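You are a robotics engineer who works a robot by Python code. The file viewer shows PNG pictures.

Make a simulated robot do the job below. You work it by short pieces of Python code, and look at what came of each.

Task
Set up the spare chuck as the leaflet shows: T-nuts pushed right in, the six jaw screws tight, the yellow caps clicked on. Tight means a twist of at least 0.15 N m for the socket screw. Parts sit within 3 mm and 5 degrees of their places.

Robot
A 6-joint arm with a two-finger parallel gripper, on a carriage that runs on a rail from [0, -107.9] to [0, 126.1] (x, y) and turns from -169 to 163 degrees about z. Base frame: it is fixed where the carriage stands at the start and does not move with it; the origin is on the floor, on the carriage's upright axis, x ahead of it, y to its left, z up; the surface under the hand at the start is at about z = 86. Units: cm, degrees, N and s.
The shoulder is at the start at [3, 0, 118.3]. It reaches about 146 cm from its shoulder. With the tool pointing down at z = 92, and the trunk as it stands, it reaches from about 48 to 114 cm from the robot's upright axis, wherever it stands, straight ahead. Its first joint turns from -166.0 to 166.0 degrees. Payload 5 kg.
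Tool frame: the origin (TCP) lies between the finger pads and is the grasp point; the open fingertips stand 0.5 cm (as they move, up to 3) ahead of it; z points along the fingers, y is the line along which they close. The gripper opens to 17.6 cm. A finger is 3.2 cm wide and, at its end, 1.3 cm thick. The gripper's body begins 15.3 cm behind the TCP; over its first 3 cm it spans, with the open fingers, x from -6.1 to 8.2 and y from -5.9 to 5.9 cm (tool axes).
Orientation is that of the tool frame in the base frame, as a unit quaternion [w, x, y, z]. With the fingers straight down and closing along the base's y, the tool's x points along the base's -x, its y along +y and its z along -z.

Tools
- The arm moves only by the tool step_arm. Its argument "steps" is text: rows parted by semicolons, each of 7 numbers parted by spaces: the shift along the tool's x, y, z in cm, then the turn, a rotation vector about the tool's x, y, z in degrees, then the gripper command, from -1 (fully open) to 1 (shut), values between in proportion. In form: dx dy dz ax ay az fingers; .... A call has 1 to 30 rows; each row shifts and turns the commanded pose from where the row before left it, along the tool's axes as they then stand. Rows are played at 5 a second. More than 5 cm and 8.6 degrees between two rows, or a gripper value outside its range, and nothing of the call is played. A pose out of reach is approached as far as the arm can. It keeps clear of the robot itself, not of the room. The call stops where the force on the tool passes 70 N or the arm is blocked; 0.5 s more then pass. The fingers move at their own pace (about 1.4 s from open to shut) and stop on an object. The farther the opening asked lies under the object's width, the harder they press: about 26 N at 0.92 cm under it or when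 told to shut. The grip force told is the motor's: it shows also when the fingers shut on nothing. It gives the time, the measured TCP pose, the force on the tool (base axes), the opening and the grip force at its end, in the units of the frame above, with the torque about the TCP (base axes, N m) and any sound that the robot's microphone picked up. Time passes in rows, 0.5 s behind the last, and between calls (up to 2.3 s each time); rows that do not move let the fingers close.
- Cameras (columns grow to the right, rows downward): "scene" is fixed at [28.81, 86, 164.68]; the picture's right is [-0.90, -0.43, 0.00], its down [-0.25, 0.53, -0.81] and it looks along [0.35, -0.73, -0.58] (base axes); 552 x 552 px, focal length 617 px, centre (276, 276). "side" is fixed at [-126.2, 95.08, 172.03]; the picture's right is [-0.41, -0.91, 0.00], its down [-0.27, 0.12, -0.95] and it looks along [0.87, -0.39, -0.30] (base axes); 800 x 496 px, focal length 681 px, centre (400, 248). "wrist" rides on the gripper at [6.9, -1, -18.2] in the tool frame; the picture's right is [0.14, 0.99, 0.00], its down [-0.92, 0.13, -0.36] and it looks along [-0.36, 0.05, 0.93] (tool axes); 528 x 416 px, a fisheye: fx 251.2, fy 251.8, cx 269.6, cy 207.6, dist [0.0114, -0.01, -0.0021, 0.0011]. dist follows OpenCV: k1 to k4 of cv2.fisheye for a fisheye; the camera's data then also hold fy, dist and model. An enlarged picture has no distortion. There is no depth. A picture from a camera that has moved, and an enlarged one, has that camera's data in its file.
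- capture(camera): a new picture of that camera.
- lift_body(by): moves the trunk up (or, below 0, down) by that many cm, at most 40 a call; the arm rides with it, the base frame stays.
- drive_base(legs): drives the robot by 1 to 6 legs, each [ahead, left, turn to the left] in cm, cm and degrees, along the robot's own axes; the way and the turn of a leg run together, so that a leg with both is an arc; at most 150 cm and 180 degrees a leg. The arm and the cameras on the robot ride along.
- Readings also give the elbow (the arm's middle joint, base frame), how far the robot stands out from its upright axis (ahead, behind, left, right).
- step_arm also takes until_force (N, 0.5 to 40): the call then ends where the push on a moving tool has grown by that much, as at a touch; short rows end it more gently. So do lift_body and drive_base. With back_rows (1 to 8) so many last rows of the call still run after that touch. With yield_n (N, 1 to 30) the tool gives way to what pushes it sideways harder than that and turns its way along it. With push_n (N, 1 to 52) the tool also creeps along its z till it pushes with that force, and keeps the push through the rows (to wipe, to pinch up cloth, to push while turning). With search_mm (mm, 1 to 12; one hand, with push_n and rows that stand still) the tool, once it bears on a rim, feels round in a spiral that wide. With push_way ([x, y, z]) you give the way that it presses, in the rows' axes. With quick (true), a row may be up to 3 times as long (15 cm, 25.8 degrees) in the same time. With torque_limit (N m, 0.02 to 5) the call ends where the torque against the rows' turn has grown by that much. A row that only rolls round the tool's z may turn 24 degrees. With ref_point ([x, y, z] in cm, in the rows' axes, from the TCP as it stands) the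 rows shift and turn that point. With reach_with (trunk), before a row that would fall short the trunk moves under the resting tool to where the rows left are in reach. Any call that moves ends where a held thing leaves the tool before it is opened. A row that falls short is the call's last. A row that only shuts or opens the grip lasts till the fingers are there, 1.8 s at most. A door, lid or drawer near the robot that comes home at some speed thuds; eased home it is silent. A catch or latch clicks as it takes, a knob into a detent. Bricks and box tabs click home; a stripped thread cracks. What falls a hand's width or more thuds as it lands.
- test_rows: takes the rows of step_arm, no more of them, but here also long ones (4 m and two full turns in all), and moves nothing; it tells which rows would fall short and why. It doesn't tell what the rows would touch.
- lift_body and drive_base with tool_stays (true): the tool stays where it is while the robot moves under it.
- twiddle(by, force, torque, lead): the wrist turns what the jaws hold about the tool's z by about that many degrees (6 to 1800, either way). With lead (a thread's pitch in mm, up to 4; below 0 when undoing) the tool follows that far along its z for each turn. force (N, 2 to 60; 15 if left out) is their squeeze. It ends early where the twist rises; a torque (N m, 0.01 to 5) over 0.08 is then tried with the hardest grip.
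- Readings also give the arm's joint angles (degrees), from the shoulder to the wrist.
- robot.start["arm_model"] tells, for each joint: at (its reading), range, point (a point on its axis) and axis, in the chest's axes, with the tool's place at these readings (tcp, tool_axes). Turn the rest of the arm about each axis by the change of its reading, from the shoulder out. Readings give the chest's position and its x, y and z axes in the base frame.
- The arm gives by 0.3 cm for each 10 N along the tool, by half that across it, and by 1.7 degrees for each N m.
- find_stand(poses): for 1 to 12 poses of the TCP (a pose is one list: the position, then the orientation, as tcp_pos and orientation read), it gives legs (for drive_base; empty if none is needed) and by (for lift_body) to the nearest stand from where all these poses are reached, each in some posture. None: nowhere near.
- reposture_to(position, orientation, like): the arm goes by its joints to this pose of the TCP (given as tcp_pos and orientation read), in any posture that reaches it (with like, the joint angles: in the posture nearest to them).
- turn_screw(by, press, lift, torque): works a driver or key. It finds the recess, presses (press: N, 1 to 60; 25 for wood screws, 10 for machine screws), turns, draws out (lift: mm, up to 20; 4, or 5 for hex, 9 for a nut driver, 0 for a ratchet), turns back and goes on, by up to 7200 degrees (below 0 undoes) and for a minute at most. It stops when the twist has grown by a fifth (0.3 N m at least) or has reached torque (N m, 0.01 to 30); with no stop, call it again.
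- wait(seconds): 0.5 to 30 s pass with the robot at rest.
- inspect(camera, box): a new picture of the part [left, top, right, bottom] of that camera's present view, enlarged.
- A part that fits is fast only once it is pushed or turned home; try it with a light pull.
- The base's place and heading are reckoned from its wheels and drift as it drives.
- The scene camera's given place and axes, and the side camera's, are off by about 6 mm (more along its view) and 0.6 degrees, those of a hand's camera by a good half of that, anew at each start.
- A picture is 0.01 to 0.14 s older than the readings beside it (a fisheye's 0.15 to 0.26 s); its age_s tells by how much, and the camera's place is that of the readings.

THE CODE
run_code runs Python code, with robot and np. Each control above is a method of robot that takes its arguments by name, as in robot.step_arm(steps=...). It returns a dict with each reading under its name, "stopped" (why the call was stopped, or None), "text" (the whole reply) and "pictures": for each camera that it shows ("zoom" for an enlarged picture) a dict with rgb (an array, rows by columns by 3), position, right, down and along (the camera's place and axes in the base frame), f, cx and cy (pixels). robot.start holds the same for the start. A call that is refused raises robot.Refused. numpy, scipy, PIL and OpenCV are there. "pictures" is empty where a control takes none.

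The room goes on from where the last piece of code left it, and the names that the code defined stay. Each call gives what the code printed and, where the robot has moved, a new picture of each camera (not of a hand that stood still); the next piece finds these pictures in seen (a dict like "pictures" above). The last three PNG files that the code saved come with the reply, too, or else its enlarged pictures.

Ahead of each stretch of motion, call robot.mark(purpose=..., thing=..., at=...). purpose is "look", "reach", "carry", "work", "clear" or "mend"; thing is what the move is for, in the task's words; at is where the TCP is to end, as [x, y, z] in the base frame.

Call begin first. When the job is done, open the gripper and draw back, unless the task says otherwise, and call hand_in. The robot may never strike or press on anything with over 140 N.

Request:
begin()

```text
The code runs in /workdir/runs/start0.
clock: 0.0
tcp_pos: [74.4, -32.4, 117.16]
orientation: [0.0, 0.0, 1.0, 0.0]
wrist_force: [0.5, -0.1, 0.6]
moment: [0.01, 0.01, -0.02]
width: 17.62
grasp_force: 0.1
joint angles: [24.5, 30.0, 0.0, 92.8, 0.0, 57.2, -24.5]
elbow: [36.32, -15.2, 172.22]
trunk travel left (down, up): [-15.0, 20.0]
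robot x, y, heading: [-0.17, 0.31, -0.0]
stands out: [81.1, 24.7, 149.1, 130.9]
chest position: [0.04, 0.11, 118.2]
chest axes: [[1.0, 0.0, 0.0], [0.0, 1.0, 0.0], [0.0, 0.0, 1.0]]
at 0 s; pictures: scene, wrist, side
```

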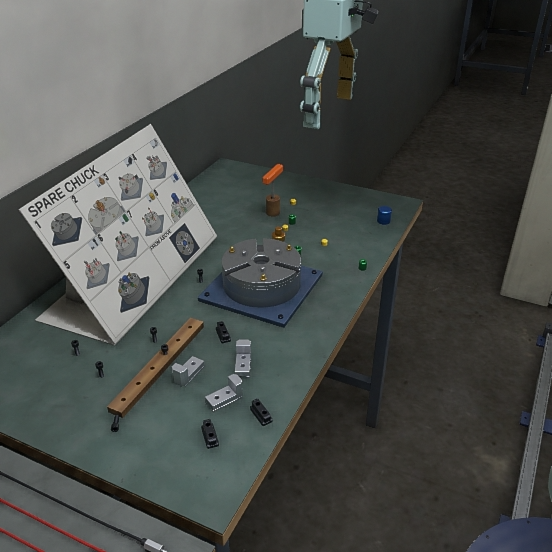

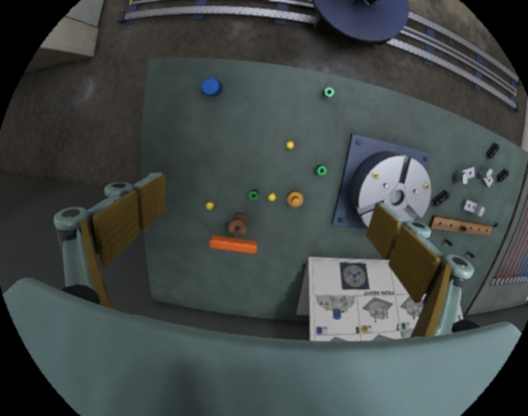

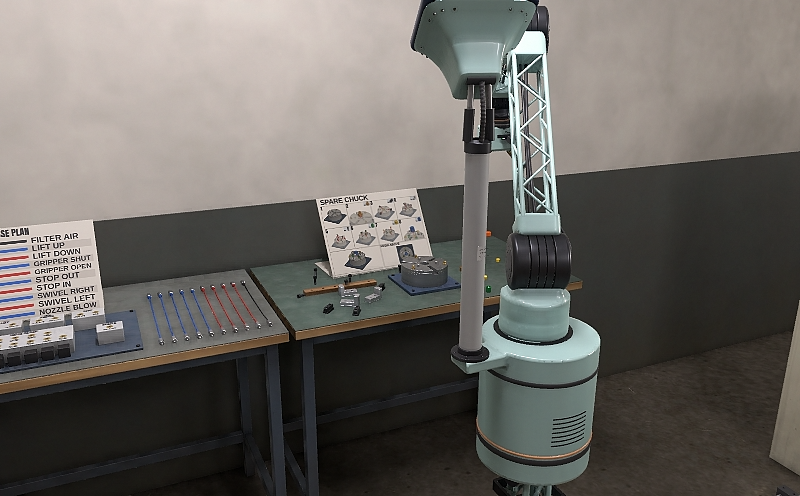

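```python
print(robot.start.keys())
print(robot.start['arm_model'])
from PIL import Image
def save(p,name):
    Image.fromarray(np.asarray(p['rgb']).astype(np.uint8)).save(name)
r=robot.inspect(camera='scene',box=[10,115,230,345]); p=r['pictures']['zoom']; print(p['rgb'].shape, r['text']); 
r=robot.inspect(camera='side',box=[310,180,440,290]); p=r['pictures']['zoom']
r=robot.inspect(camera='wrist',box=[295,245,470,345]); p=r['pictures']['zoom']
```

```text
dict_keys(['stopped', 'text', 'clock', 'tcp_pos', 'orientation', 'wrist_force', 'moment', 'width', 'grasp_force', 'joint angles', 'elbow', 'trunk travel left (down, up)', 'robot x, y, heading', 'stands out', 'chest position', 'chest axes', 'pictures', 'arm_model'])
{'at': [24.45, 30.01, 0.0, 92.76, 0.0, 57.24, -24.46], 'range': [[-164.0, 164.0], [-84.0, 118.0], [0.0, 0.0], [2.0, 147.0], [-164.0, 164.0], [-115.0, 115.0], [-172.0, 172.0]], 'point': [[3.0, 0.0, -17.8], [3.0, 0.0, 0.0], [11.87, -4.03, 16.88], [36.12, -15.06, 54.0], [49.86, -21.31, 49.64], [74.35, -32.44, 32.33], [74.35, -32.44, 25.33]], 'axis': [[0.0, 0.0, -1.0], [0.414, 0.9103, 0.0], [0.0, 0.0, 0.0], [0.414, 0.9103, 0.0], [0.7655, -0.3481, -0.5412], [0.4139, 0.9103, -0.0001], [0.0, -0.0001, -1.0]], 'slides': [False, False, False, False, False, False, False], 'tcp': [74.35, -32.45, -0.97], 'tool_axes': [[-1.0, -0.0001, 0.0], [-0.0001, 1.0, -0.0001], [0.0, -0.0001, -1.0]]}
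(552, 552, 3) 2.40 times; it has an f, cx and cy of its own
at 0 s; pictures: 002_zoom.png, 003_zoom.png, 004_zoom.png
```

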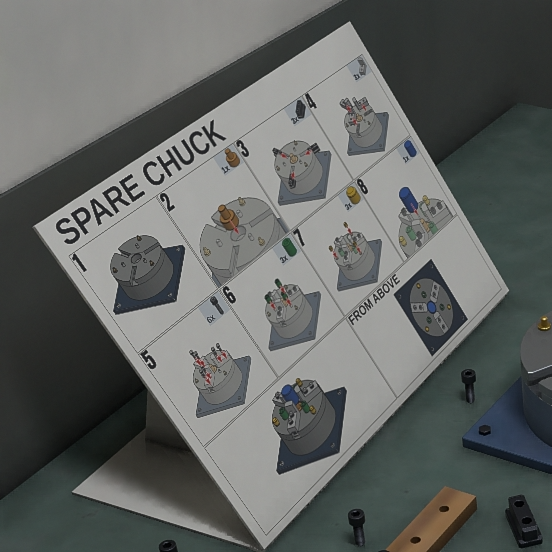

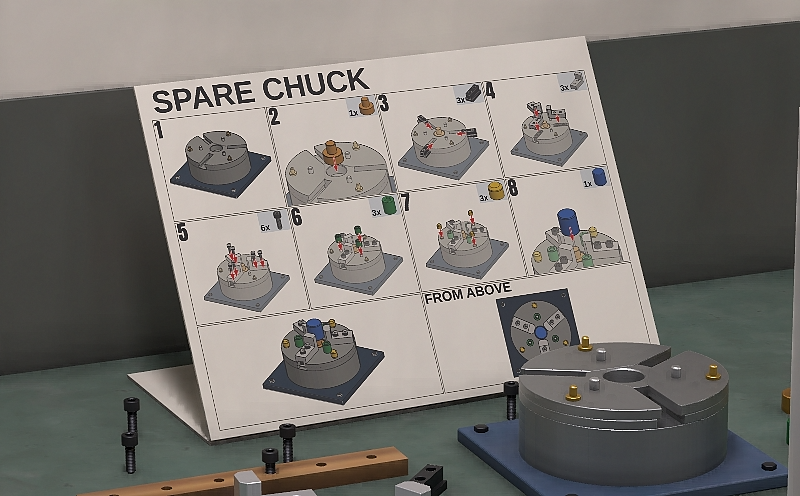

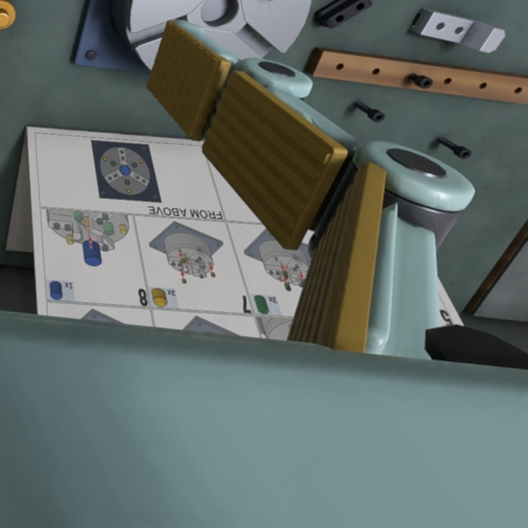

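```python
import cv2
def zoom(cam,box):
    r=robot.inspect(camera=cam,box=box); return r['pictures']['zoom']
def savez(p,name,s=1):
    im=Image.fromarray(np.asarray(p['rgb']).astype(np.uint8))
    if s!=1: im=im.resize((int(im.width*s),int(im.height*s)),Image.LANCZOS)
    im.save(name)
a=zoom('scene',[70,130,162,222]); savez(a,'a.png',2)
b=zoom('scene',[120,140,212,232]); savez(b,'b.png',2)
c=zoom('scene',[70,220,162,312]); savez(c,'c.png',2)
```

```text
at 0 s; pictures: a.png, b.png, c.png
```

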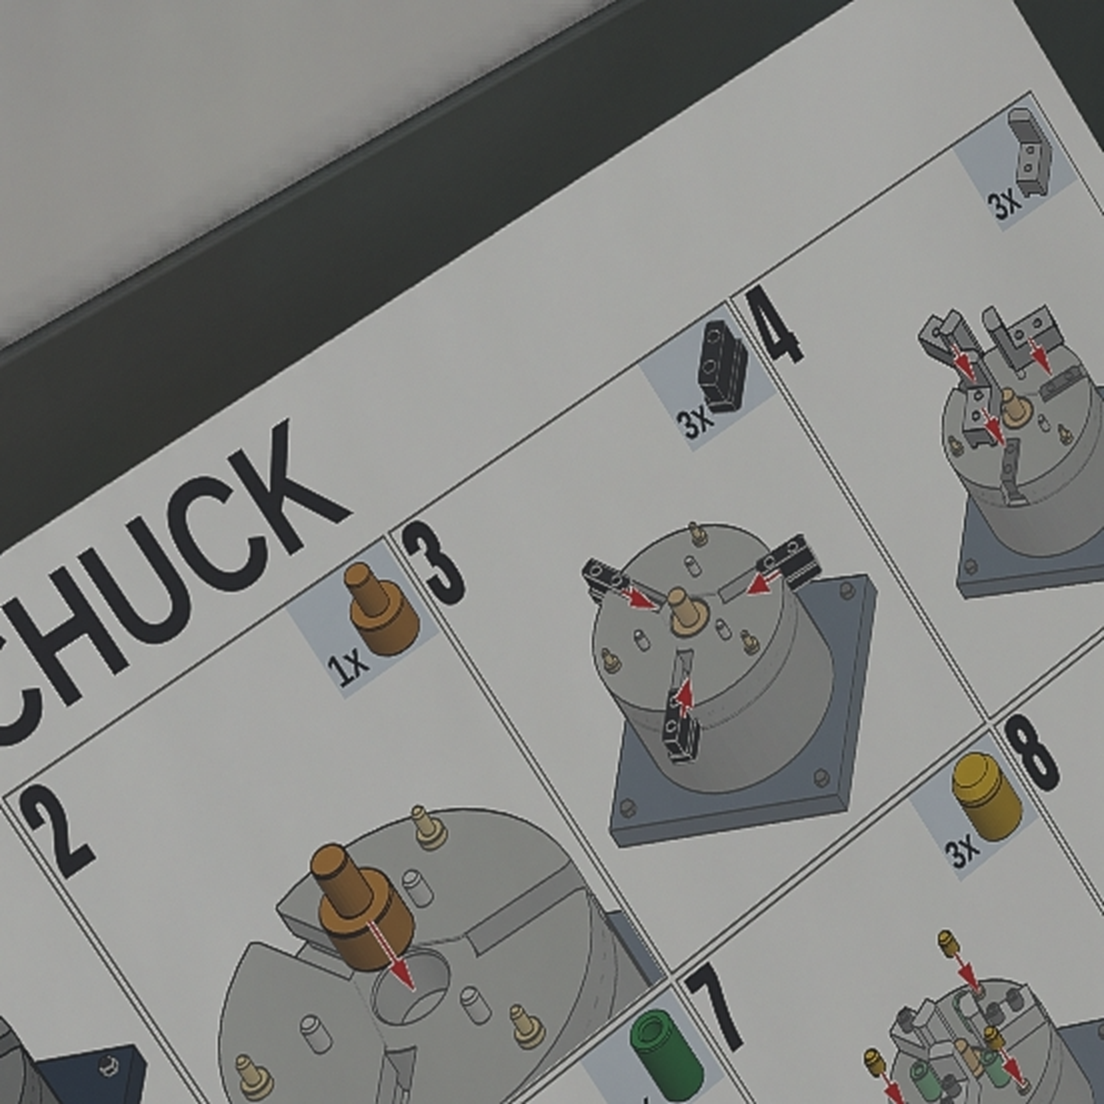

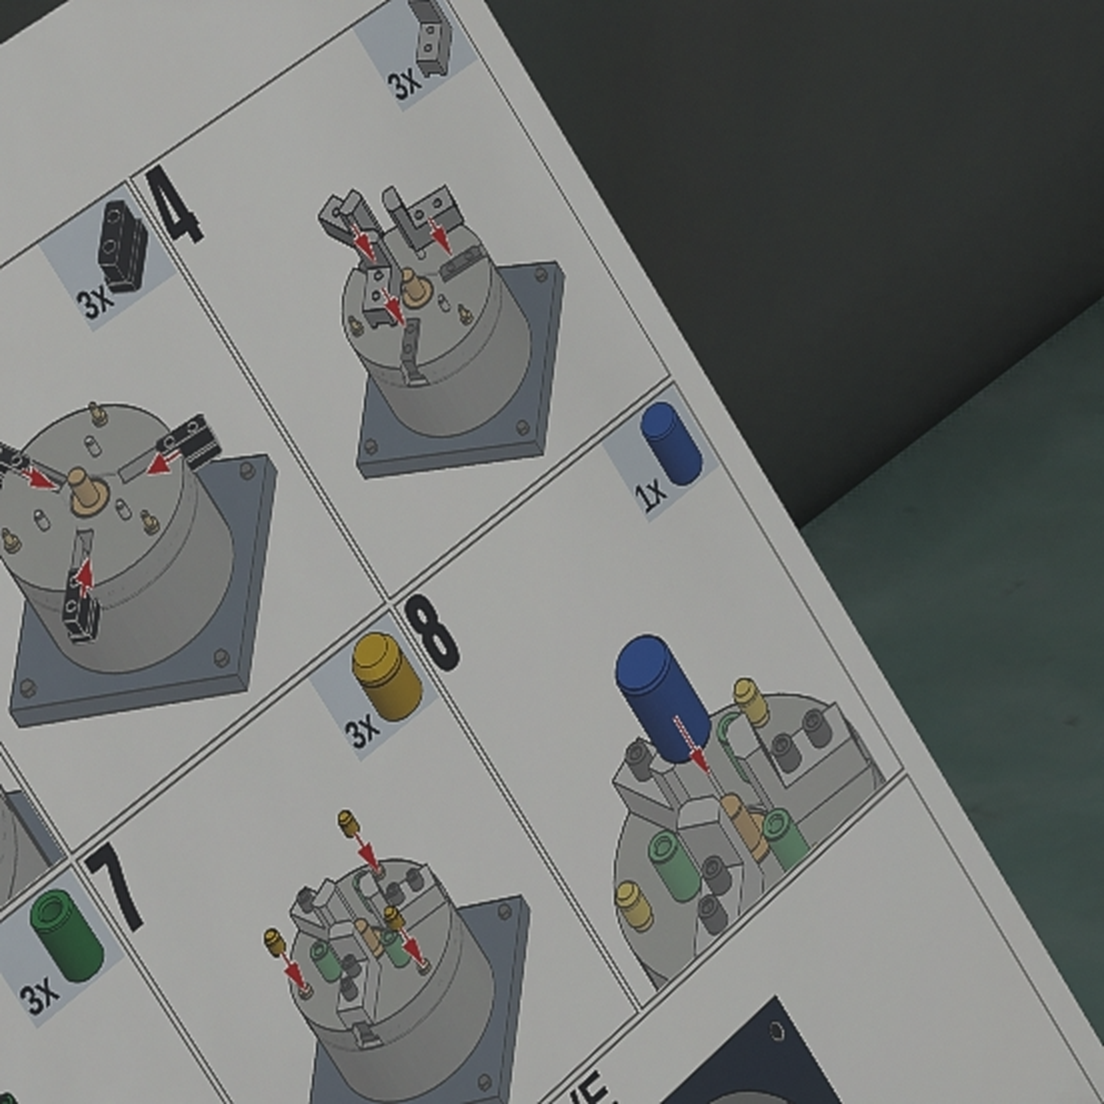

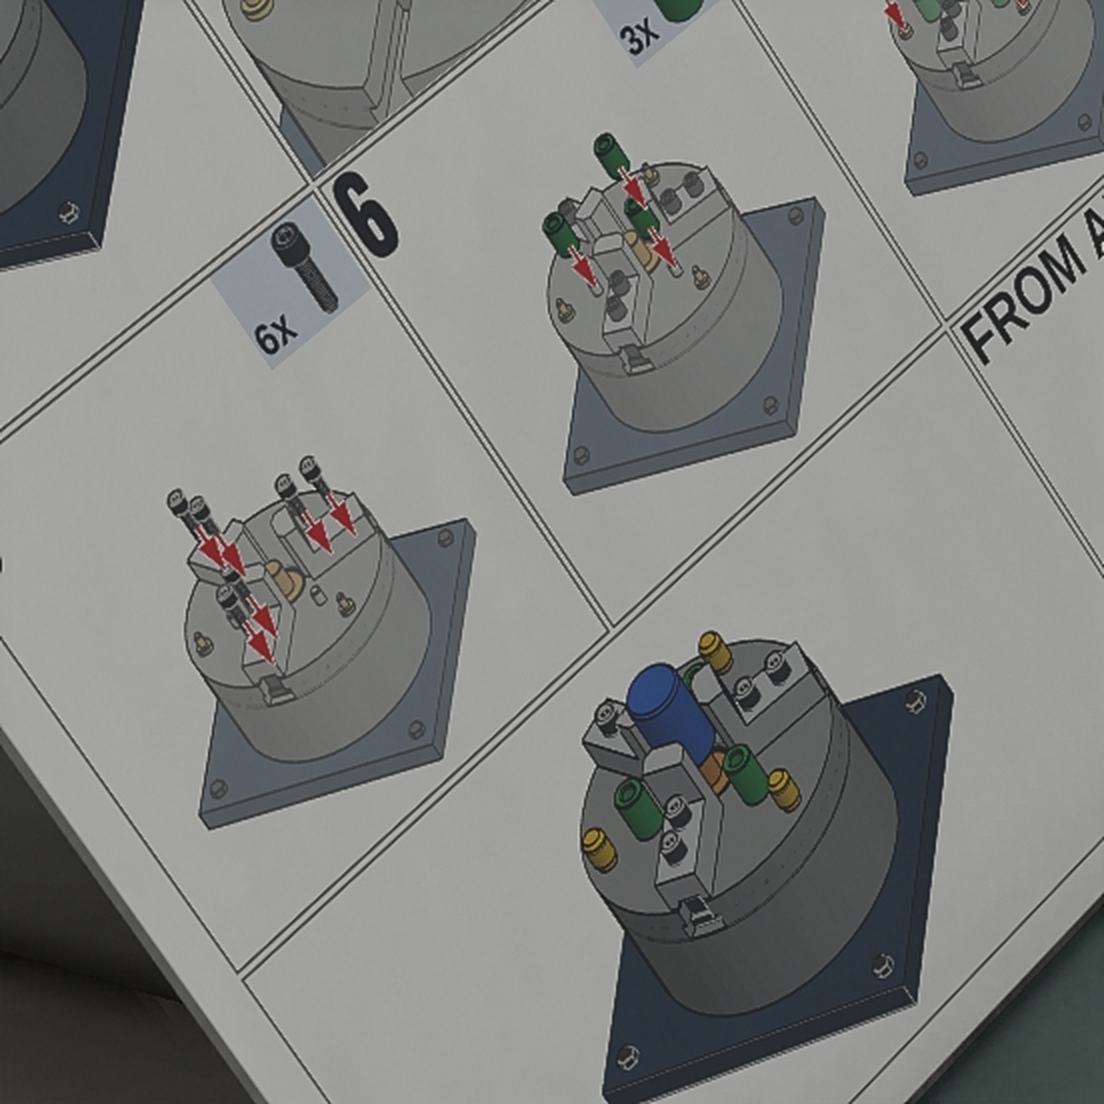

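```python
a=zoom('scene',[130,185,222,277]); savez(a,'a.png',2)
b=zoom('scene',[195,215,325,345]); savez(b,'b.png',2)
c=zoom('scene',[250,155,400,305]); savez(c,'c.png',2)
```

```text
at 0 s; pictures: a.png, b.png, c.png
```

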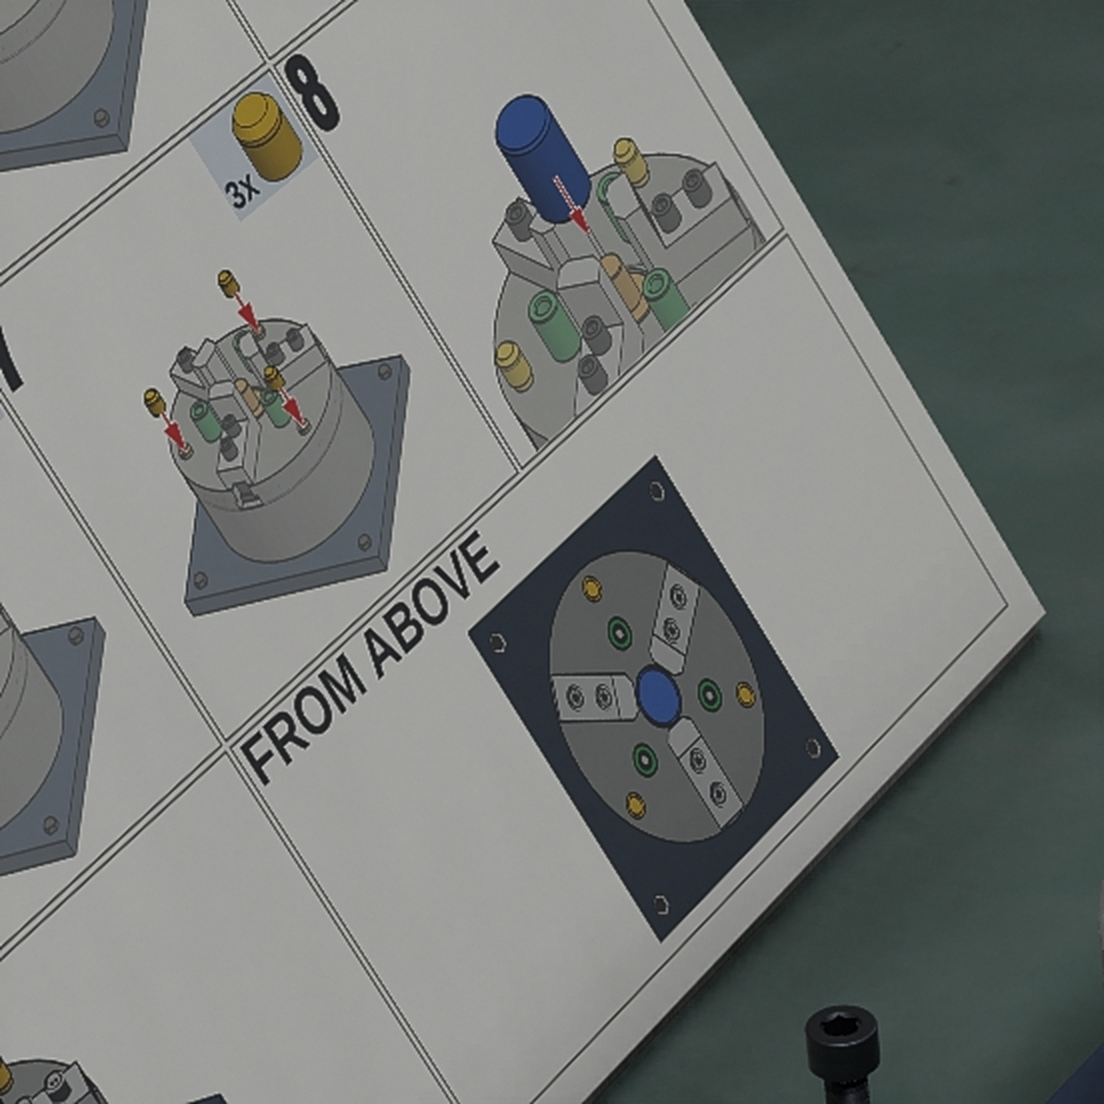

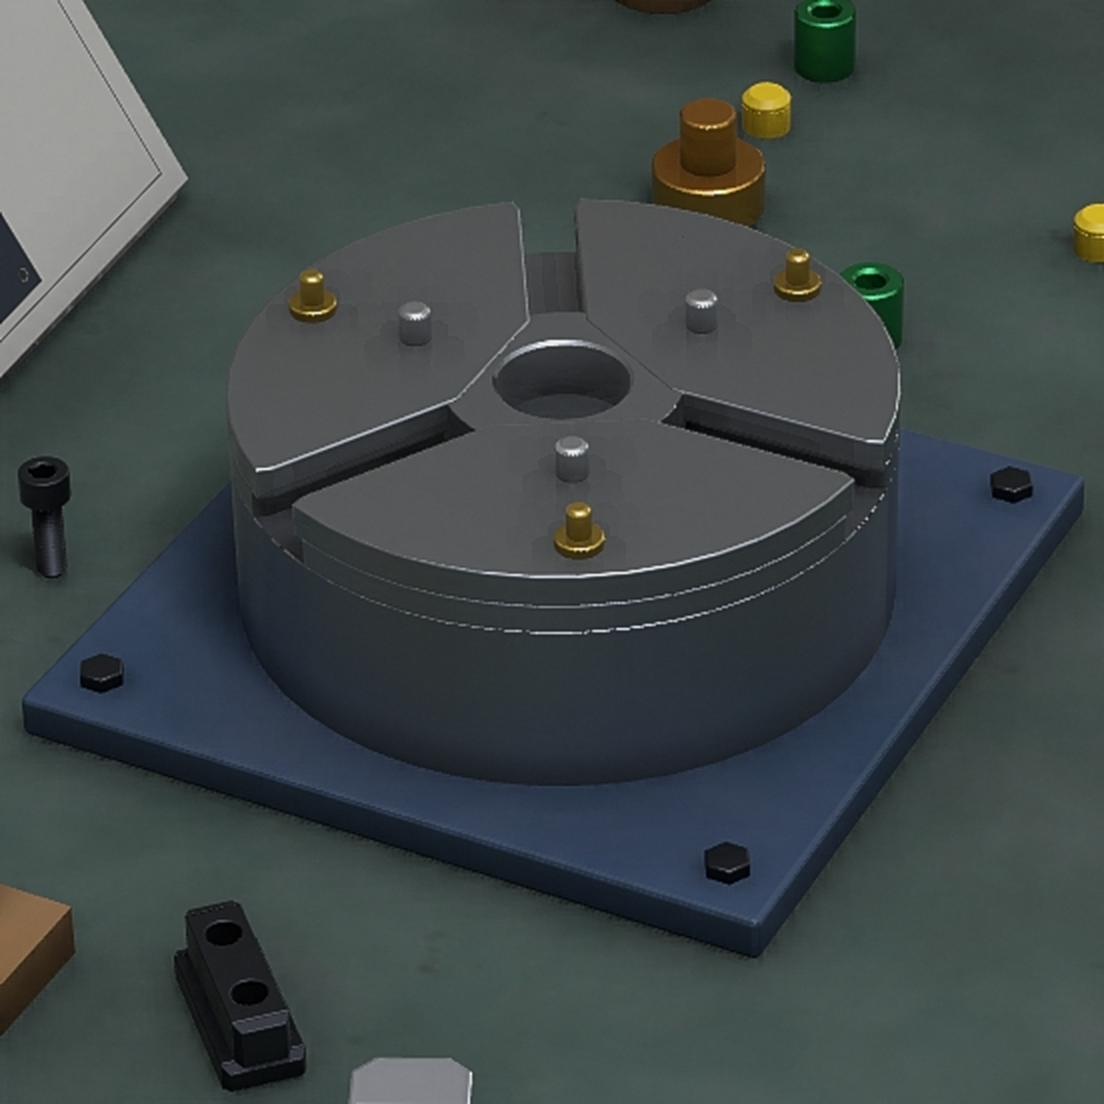

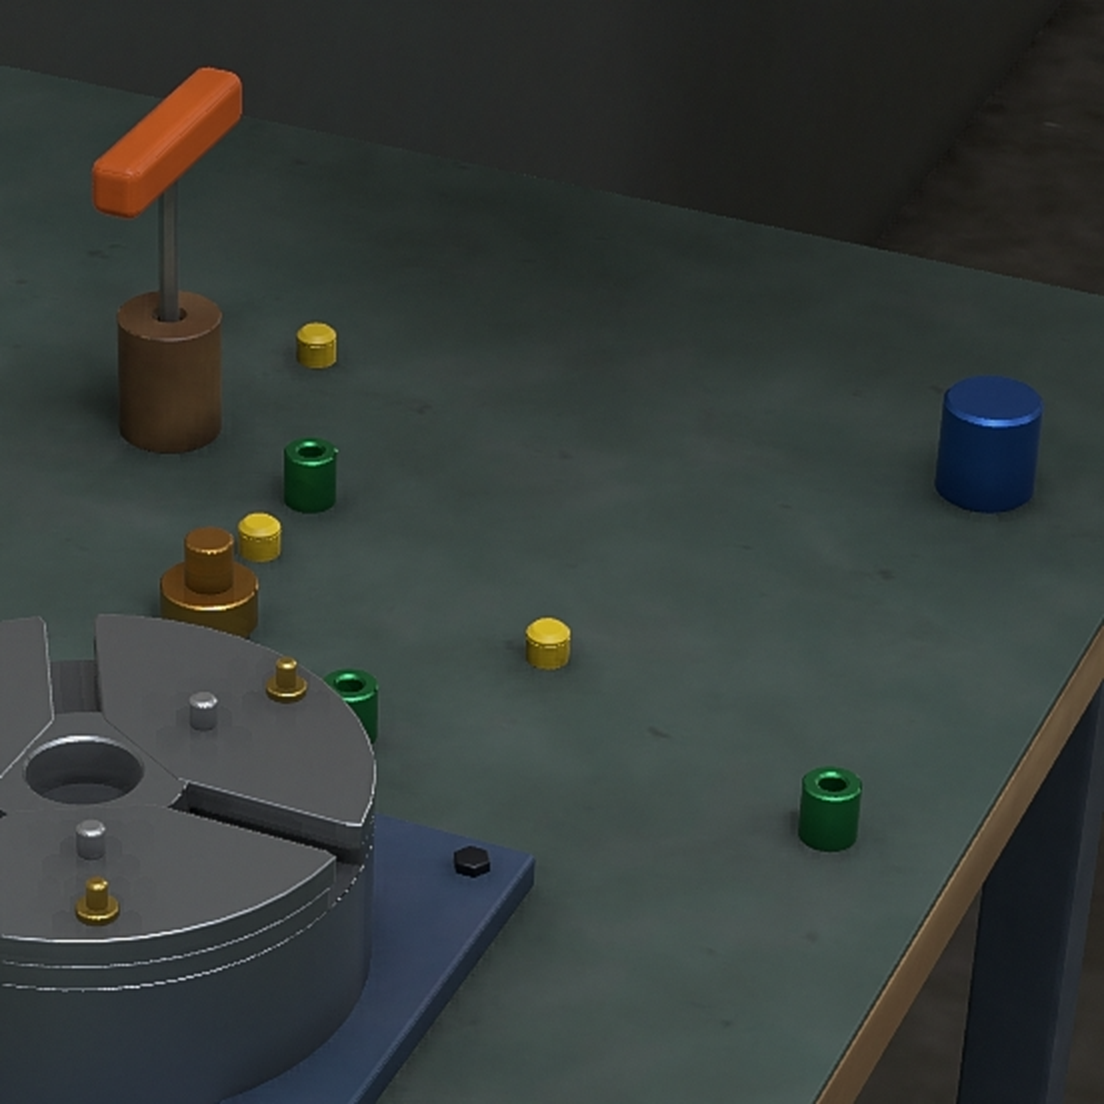

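```python
a=zoom('scene',[160,310,300,450]); savez(a,'a.png',2)
b=zoom('scene',[60,300,210,450]); savez(b,'b.png',2)
c=zoom('side',[285,245,418,328]); savez(c,'c.png',1.6)
```

```text
at 0 s; pictures: a.png, b.png, c.png
```

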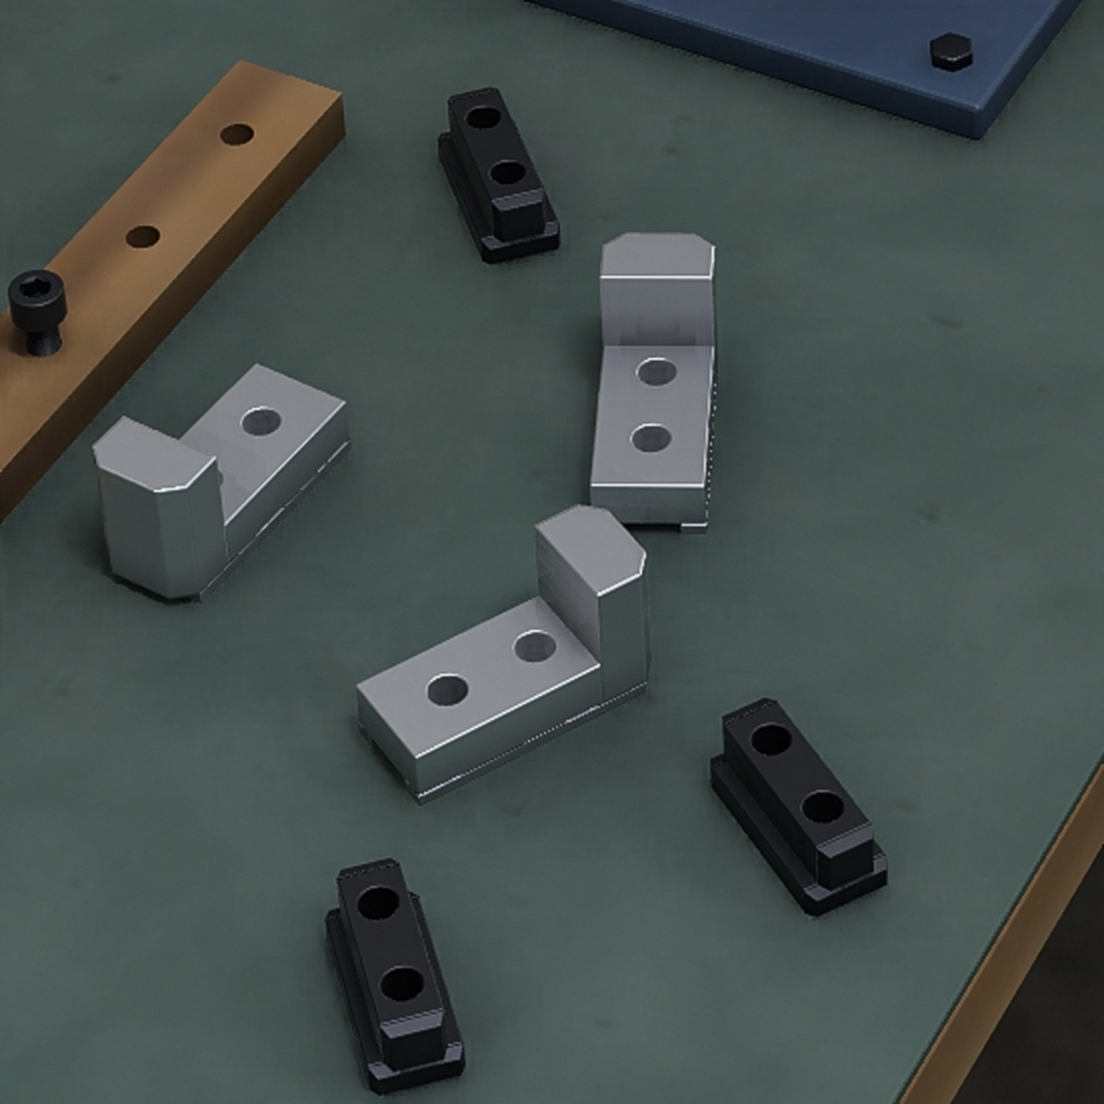

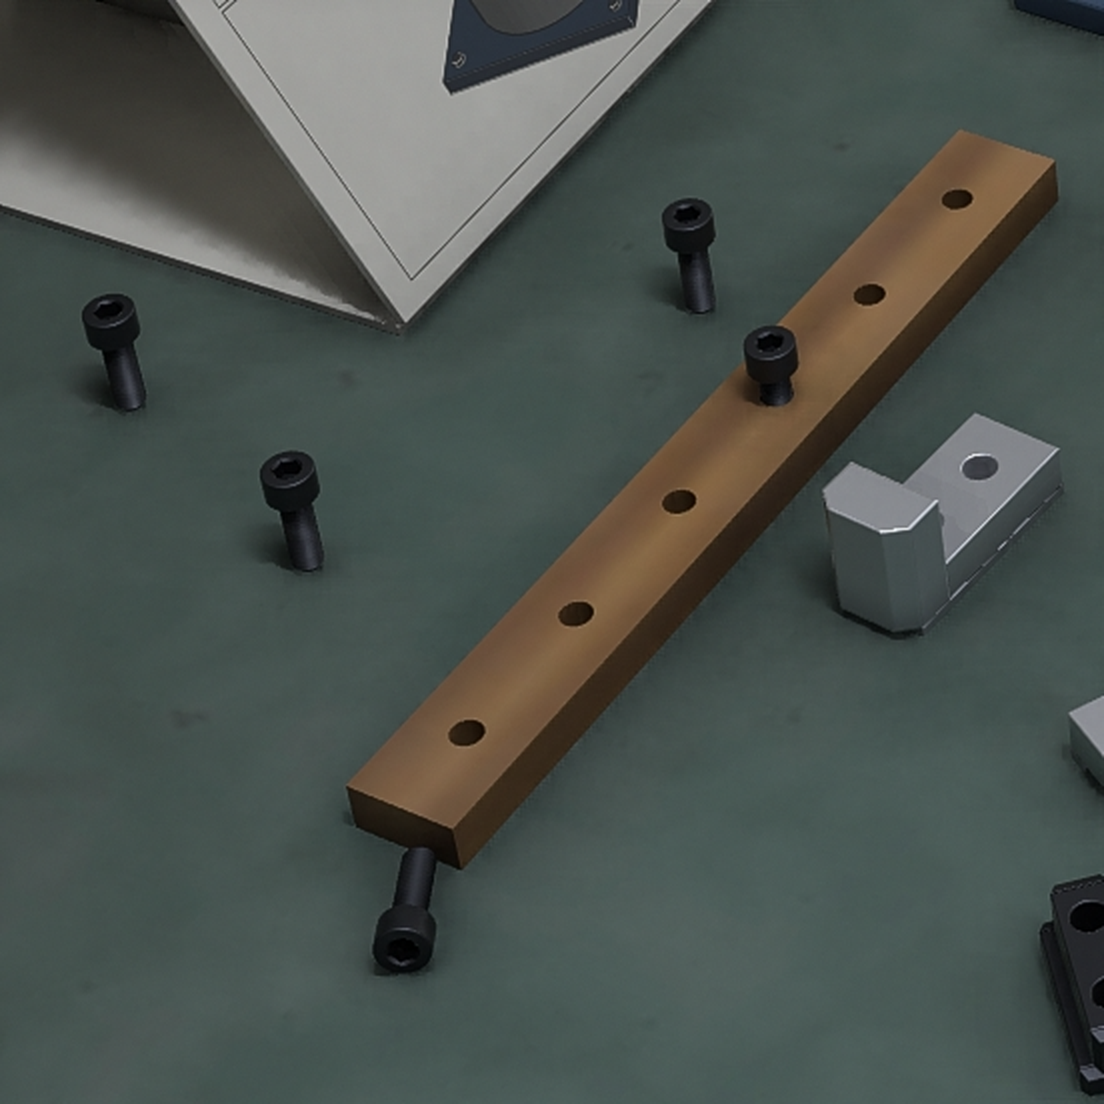

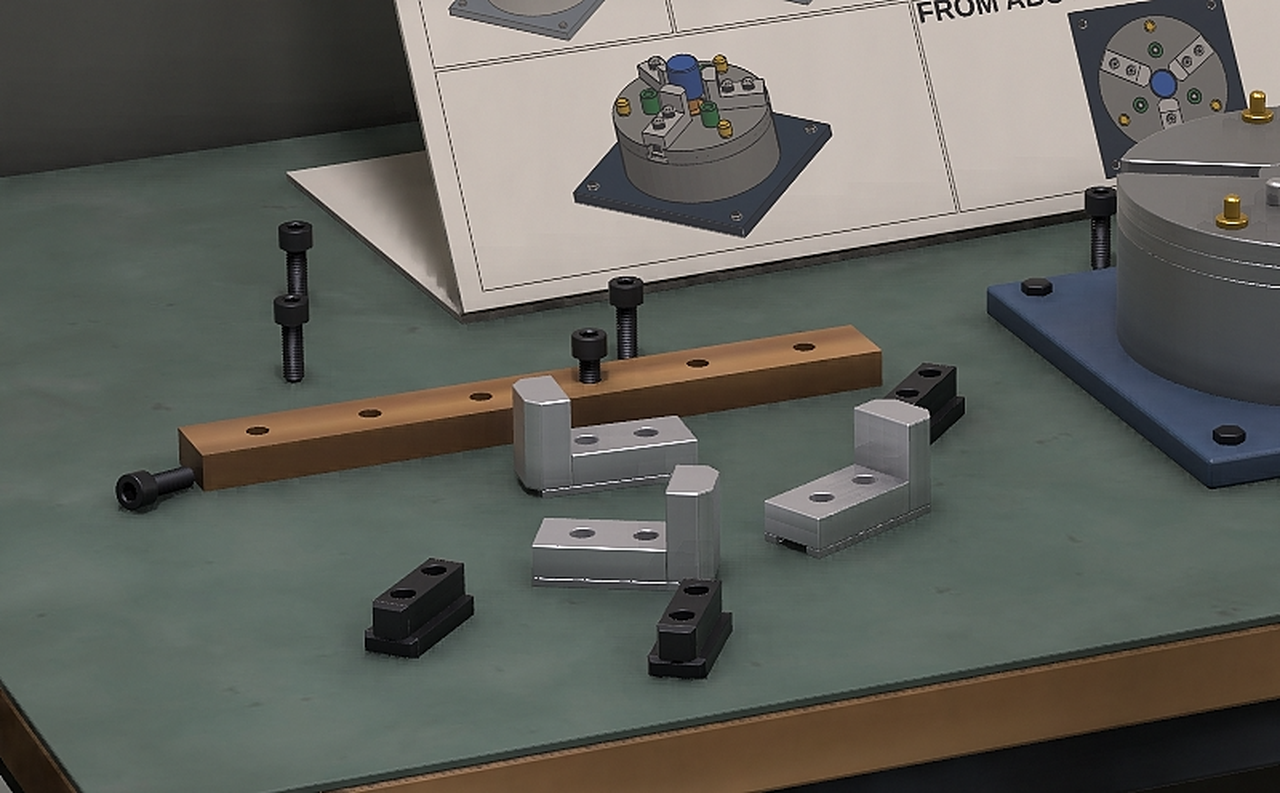

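```python
for k,p in robot.start['pictures'].items():
    print(k,{kk:(vv if kk!='rgb' else vv.shape) for kk,vv in p.items()})
a=zoom('wrist',[185,65,345,265]); savez(a,'a.png',2)
print({kk:(vv if kk!='rgb' else vv.shape) for kk,vv in a.items()})
b=zoom('wrist',[325,120,445,240]); savez(b,'b.png',2)
c=zoom('wrist',[420,135,528,275]); savez(c,'c.png',2)
W0=[a,b,c]
```

```text
scene {'position': array([ 28.81,  86.  , 164.68]), 'right': array([-0.9029, -0.4299,  0.    ]), 'down': array([-0.2508,  0.5268, -0.8121]), 'along': array([ 0.3492, -0.7332, -0.5835]), 'f': 616.9, 'cx': 276.0, 'cy': 276.0, 'age_s': 0.115, 'rgb': (552, 552, 3)}
wrist {'position': array([ 67.5 , -33.4 , 135.65]), 'right': array([-1.384e-01,  9.904e-01,  6.000e-04]), 'down': array([0.9232, 0.1288, 0.3623]), 'along': array([ 0.3587,  0.0507, -0.932 ]), 'f': 251.2, 'cx': 269.6, 'cy': 207.6, 'fy': 251.8, 'dist': array([ 0.0114, -0.01  , -0.0021,  0.0011]), 'model': 'fisheye', 'age_s': 0.208, 'rgb': (416, 528, 3)}
side {'position': array([-126.2 ,   95.08,  172.03]), 'right': array([-0.4128, -0.9108,  0.    ]), 'down': array([-0.2732,  0.1238, -0.954 ]), 'along': array([ 0.8689, -0.3938, -0.2999]), 'f': 681.4, 'cx': 400.0, 'cy': 248.0, 'age_s': 0.125, 'rgb': (496, 800, 3)}
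{'position': array([ 67.5 , -33.4 , 135.65]), 'right': array([-1.384e-01,  9.904e-01,  6.000e-04]), 'down': array([0.9232, 0.1288, 0.3623]), 'along': array([ 0.3587,  0.0507, -0.932 ]), 'f': 584.0, 'cx': 277.3, 'cy': 386.9, 'age_s': 0.208, 'rgb': (528, 528, 3)}
at 0 s; pictures: a.png, b.png, c.png
```

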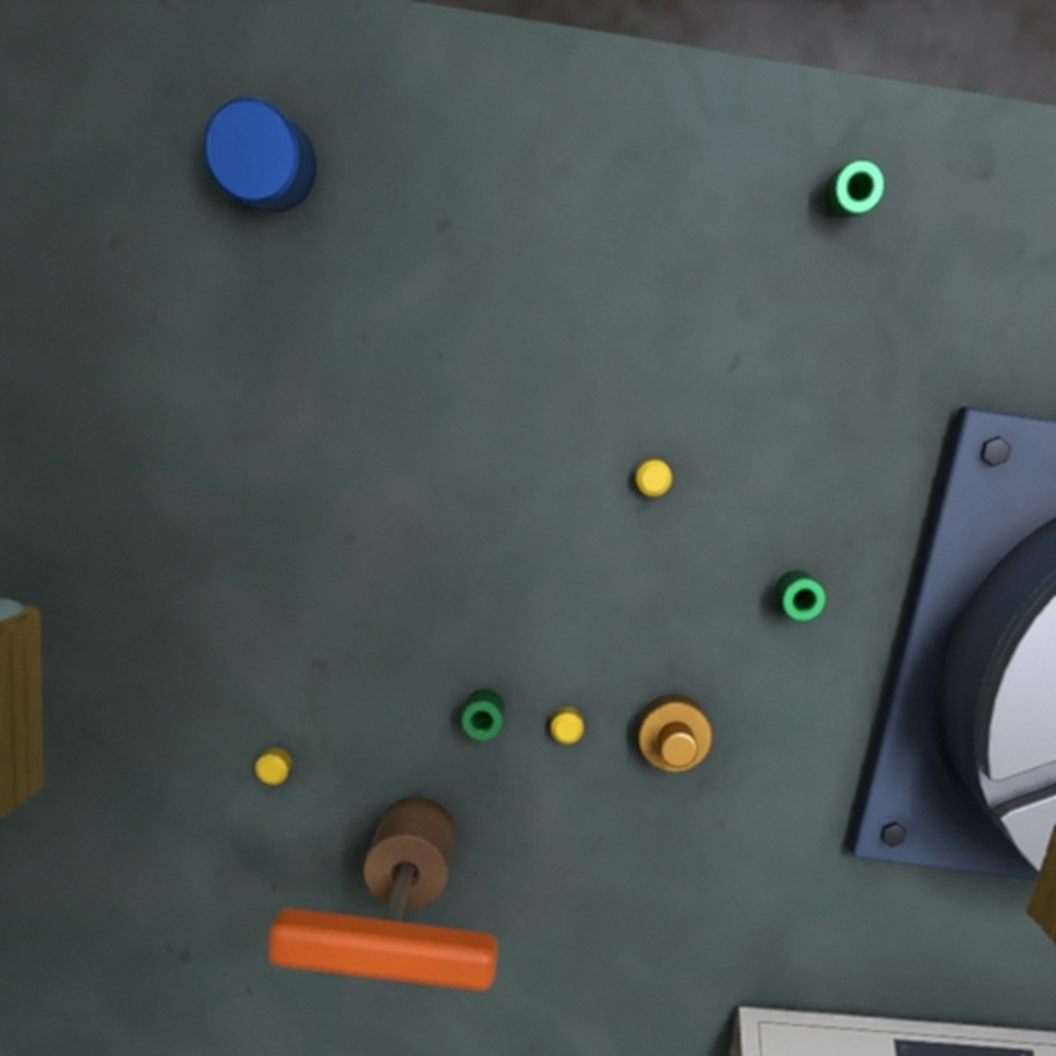

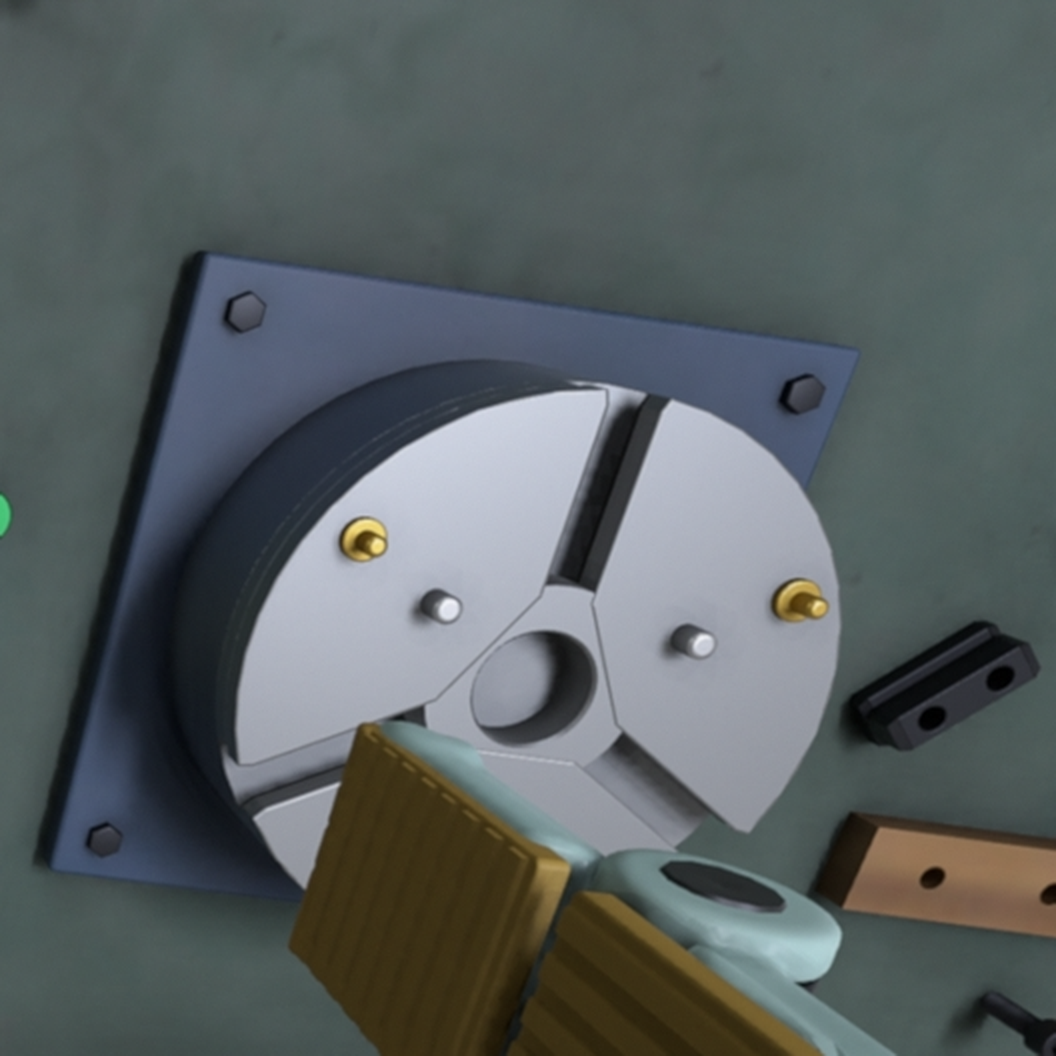

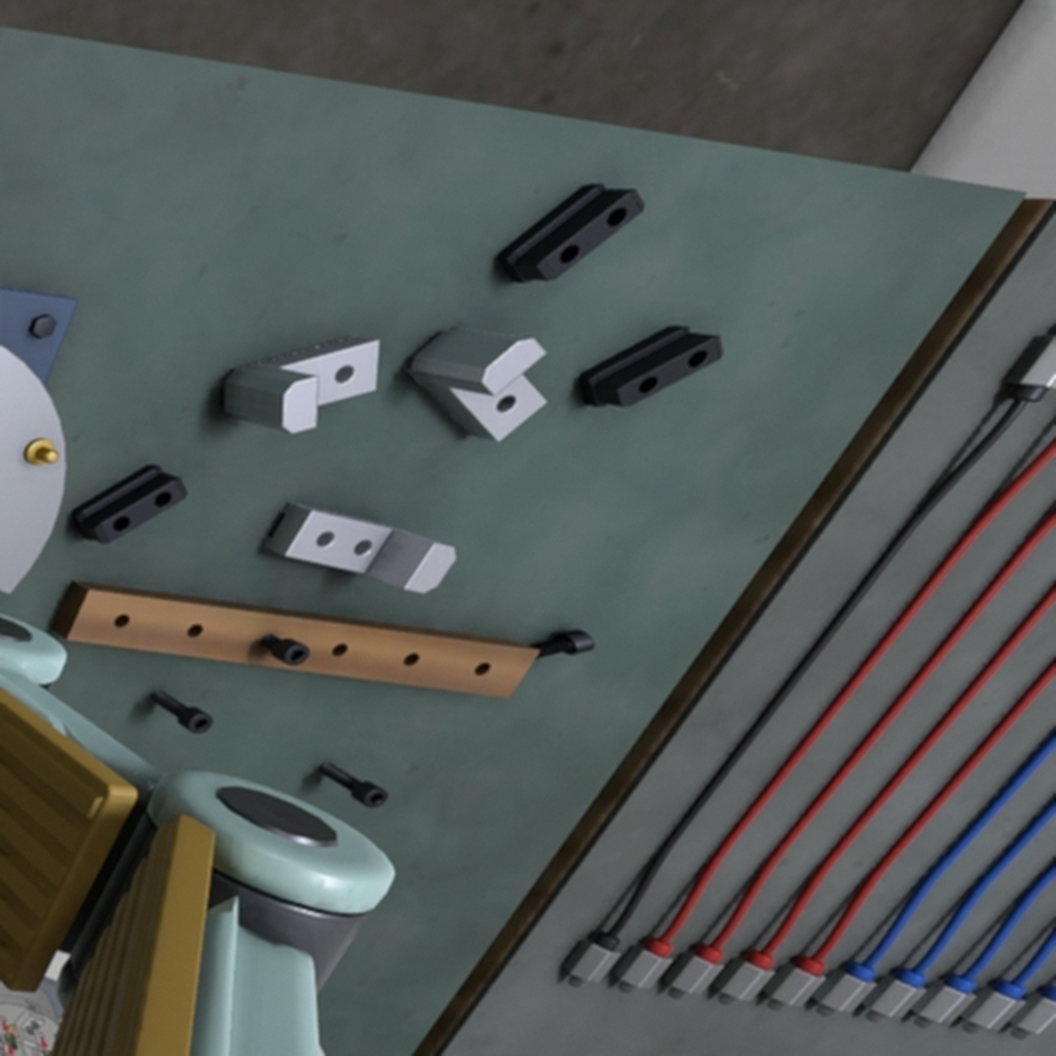

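```python
lib = r'''
import numpy as np, cv2
from PIL import Image, ImageDraw
from scipy.spatial.transform import Rotation as Rot
from scipy.optimize import least_squares
np.set_printoptions(precision=3,suppress=True,linewidth=160)
def camR(p):
    M=np.stack([p['right'],p['down'],p['along']],1).astype(float)
    U,S,Vt=np.linalg.svd(M); return U@Vt
def ray(p,u,v):
    if p.get('model')=='fisheye':
        K=np.array([[p['f'],0,p['cx']],[0,p['fy'],p['cy']],[0,0,1.]])
        x,y=cv2.fisheye.undistortPoints(np.array([[[u,v]]],float),K,np.array(p['dist'],float))[0,0]
    else:
        x=(u-p['cx'])/p['f']; y=(v-p['cy'])/p['f']
    d=camR(p)@np.array([x,y,1.]); return np.array(p['position'],float), d/np.linalg.norm(d)
def proj(p,X):
    X=np.asarray(X,float); one=X.ndim==1
    Xc=(np.atleast_2d(X)-p['position'])@camR(p)
    if p.get('model')=='fisheye':
        K=np.array([[p['f'],0,p['cx']],[0,p['fy'],p['cy']],[0,0,1.]])
        uv=cv2.fisheye.distortPoints((Xc[:,:2]/Xc[:,2:])[None].copy(),K,np.array(p['dist'],float))[0]
    else:
        uv=Xc[:,:2]/Xc[:,2:]*p['f']+[p['cx'],p['cy']]
    return uv[0] if one else uv
def onz(p,u,v,z):
    o,d=ray(p,u,v); return o+d*(z-o[2])/d[2]
def tri(*obs):
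    A=np.zeros((3,3)); b=np.zeros(3); rs=[]
    for p,u,v in obs:
        o,d=ray(p,u,v); M=np.eye(3)-np.outer(d,d); A+=M; b+=M@o; rs.append((o,M))
    X=np.linalg.solve(A,b)
    return X,[round(float(np.linalg.norm(M@(X-o))),2) for o,M in rs]
'''
open('lib.py','w').write(lib); exec(lib)
for w in W0: print({kk:(vv if kk!='rgb' else vv.shape) for kk,vv in w.items()})
Sb=zoom('scene',[195,215,325,345]); Sc=zoom('scene',[250,155,400,305]); Sj=zoom('scene',[160,310,300,450]); Ss=zoom('scene',[60,300,210,450])
Dj=zoom('side',[285,245,418,328]); Dl=zoom('side',[310,180,440,290])
h=lambda p,u,v,s=2:(p,u/s,v/s)
Wa,Wb,Wc=W0
T={
'plug top':[h(Sc,209,541),h(Wa,678,746)],
'ycap1':[h(Sc,548,628),h(Wa,654,478)],
'ycap2':[h(Sc,260,523),h(Wa,567,727)],
'ycap3':[h(Sc,316,332),h(Wa,272,768)],
'g1':[h(Sc,832,781),h(Wa,860,186)],
'g2':[h(Sc,351,684),h(Wa,804,599)],
'g3':[h(Sc,310,450),h(Wa,482,720)],
'blue':[h(Sc,993,399),h(Wa,250,150)],
'holder':[h(Sc,170,314),h(Wa,406,873)],
'bore':[h(Sb,563,379),h(Wb,533,687),h(Dl,624,374,1)],
'pinA':[h(Sb,572,445),h(Wb,701,643),h(Dl,594,379,1)],
'pinB':[h(Sb,702,297),h(Wb,446,608),h(Dl,676,368,1)],
'pinC':[h(Sb,415,309),h(Dl,601,351,1)],
'nipA':[h(Sb,579,508),h(Wb,817,606),h(Dl,573,387,1)],
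'nipB':[h(Sb,798,254),h(Wb,374,545),h(Dl,713,366,1)],
'nipC':[h(Sb,311,274),h(Dl,585,338,1)],
'bolt1':[h(Sb,727,857),h(Wb,804,393),h(Dj,1229,433,1.6)],
'bolt2':[h(Sb,1011,480),h(Wb,246,312),h(Dl,769,465,1)],
'bolt3':[h(Sb,101,668),h(Dj,1037,285,1.6)],
't1h1':[h(Sj,483,117),h(Wc,121,523),h(Dj,930,373,1.6)],
't1h2':[h(Sj,507,172),h(Wc,163,499),h(Dj,907,393,1.6)],
't2h1':[h(Sj,771,738),h(Wc,569,254),h(Dj,695,590,1.6)],
't2h2':[h(Sj,823,806),h(Wc,617,216),h(Dj,681,615,1.6)],
't3h1':[h(Sj,378,902),h(Wc,648,384),h(Dj,434,570,1.6)],
't3h2':[h(Sj,402,983),h(Wc,697,359),h(Dj,403,594,1.6)],
'j1h_out':[h(Sj,651,437),h(Wc,344,374),h(Dj,821,497,1.6)],
'j1h_in':[h(Sj,656,371),h(Dj,864,479,1.6)],
'j2h_out':[h(Sj,447,689),h(Wc,506,403),h(Dj,582,533,1.6)],
'j2h_in':[h(Sj,534,646),h(Dj,646,535,1.6)],
'j3h_out':[h(Sj,261,421),h(Wc,325,539),h(Dj,646,432,1.6)],
'j3h_in':[h(Wc,363,547),h(Dj,586,439,1.6)],
'rack1':[h(Ss,957,198),h(Wc,122,621),h(Dj,804,347,1.6)],
'rack2':[h(Ss,869,294),h(Wc,195,631),h(Dj,698,363,1.6)],
'rack4':[h(Ss,679,501),h(Wc,340,650),h(Dj,481,396,1.6)],
'rack5':[h(Ss,576,613),h(Wc,411,659),h(Dj,370,413,1.6)],
'rack6':[h(Ss,466,732),h(Wc,483,668),h(Dj,258,430,1.6)],
's_rack':[h(Ss,770,341),h(Wc,295,653),h(Dj,589,334,1.6)],
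's_a':[h(Ss,687,213),h(Wc,200,722),h(Dj,626,283,1.6)],
's_b':[h(Ss,288,467),h(Wc,375,796),h(Dj,291,299,1.6)],
's_c':[h(Ss,109,309),h(Dj,295,227,1.6)],
's_d':[h(Sb,43,469),h(Dj,1101,192,1.6)],
's_lie':[h(Ss,403,950),h(Dj,129,492,1.6)],
}
for k,o in T.items(): print(k,*tri(*o))
savez(Sb,'a.png',0.5)
```

```text
{'position': array([ 67.5 , -33.4 , 135.65]), 'right': array([-0.138,  0.99 ,  0.001]), 'down': array([0.923, 0.129, 0.362]), 'along': array([ 0.359,  0.051, -0.932]), 'f': 584.0, 'cx': 277.3, 'cy': 386.9, 'age_s': 0.208, 'rgb': (528, 528, 3)}
{'position': array([ 67.5 , -33.4 , 135.65]), 'right': array([-0.138,  0.99 ,  0.001]), 'down': array([0.923, 0.129, 0.362]), 'along': array([ 0.359,  0.051, -0.932]), 'f': 803.9, 'cx': -180.9, 'cy': 378.0, 'age_s': 0.208, 'rgb': (528, 528, 3)}
{'position': array([ 67.5 , -33.4 , 135.65]), 'right': array([-0.138,  0.99 ,  0.001]), 'down': array([0.923, 0.129, 0.362]), 'along': array([ 0.359,  0.051, -0.932]), 'f': 489.6, 'cx': -333.1, 'cy': 273.4, 'age_s': 0.208, 'rgb': (528, 528, 3)}
plug top [ 82.435 -26.145  89.518] [0.83, 0.83]
ycap1 [ 71.938 -28.828  87.384] [0.92, 0.92]
ycap2 [ 82.829 -30.756  87.587] [0.9, 0.9]
ycap3 [ 86.428 -43.25   87.705] [0.91, 0.91]
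g1 [ 60.583 -23.212  88.092] [0.89, 0.89]
g2 [ 75.758 -22.009  88.316] [0.92, 0.92]
g3 [ 82.708 -34.422  88.456] [0.92, 0.92]
blue [ 62.583 -45.106  89.348] [0.93, 0.93]
holder [ 88.935 -36.703  91.139] [0.92, 0.92]
bore [77.457 -7.156 94.257] [1.13, 0.65, 0.71]
pinA [75.478 -3.631 95.007] [1.09, 0.65, 0.69]
pinB [ 75.441 -10.67   94.996] [1.09, 0.67, 0.61]
pinC [79.528 -5.577 96.123] [0.32, 0.32]
nipA [74.057 -1.147 95.18 ] [1.06, 0.65, 0.66]
nipB [ 74.016 -13.157  95.223] [1.12, 0.69, 0.63]
nipC [82.306 -5.516 96.378] [0.32, 0.32]
bolt1 [69.154  1.309 88.318] [1.06, 0.69, 0.58]
bolt2 [ 69.092 -15.484  88.357] [1.13, 0.77, 0.54]
bolt3 [83.687  2.856 89.718] [0.25, 0.25]
t1h1 [78.12   8.952 88.674] [1.08, 0.65, 0.68]
t1h2 [76.591 10.504 88.674] [1.08, 0.66, 0.67]
t2h1 [62.678 24.023 88.598] [1.0, 0.68, 0.61]
t2h2 [60.84  25.234 88.601] [0.97, 0.67, 0.61]
t3h1 [67.818 31.37  88.629] [0.99, 0.64, 0.65]
t3h2 [66.349 32.962 88.609] [1.0, 0.66, 0.63]
j1h_out [69.376 16.786 88.301] [1.05, 0.68, 0.64]
j1h_in [68.485 16.048 89.601] [0.15, 0.15]
j2h_out [69.654 25.446 88.302] [1.01, 0.65, 0.65]
j2h_in [66.847 24.638 89.606] [0.09, 0.09]
j3h_out [77.584 20.108 88.344] [1.07, 0.65, 0.7]
j3h_in [78.497 22.302 88.456] [0.28, 0.28]
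rack1 [83.478 11.681 88.309] [1.11, 0.66, 0.7]
rack2 [83.51  15.839 88.297] [1.11, 0.65, 0.71]
rack4 [83.533 24.174 88.294] [1.09, 0.64, 0.73]
rack5 [83.546 28.334 88.281] [1.07, 0.62, 0.76]
rack6 [83.538 32.513 88.297] [1.05, 0.6, 0.75]
s_rack [83.499 19.962 90.003] [1.06, 0.6, 0.79]
s_a [88.085 16.83  90.038] [1.06, 0.59, 0.77]
s_b [91.275 28.669 90.068] [1.06, 0.57, 0.87]
s_c [95.79  27.684 91.914] [0.05, 0.05]
s_d [87.842 -1.628 91.417] [0.29, 0.29]
s_lie [79.042 38.988 89.236] [0.08, 0.08]
at 0 s; pictures: a.png
```

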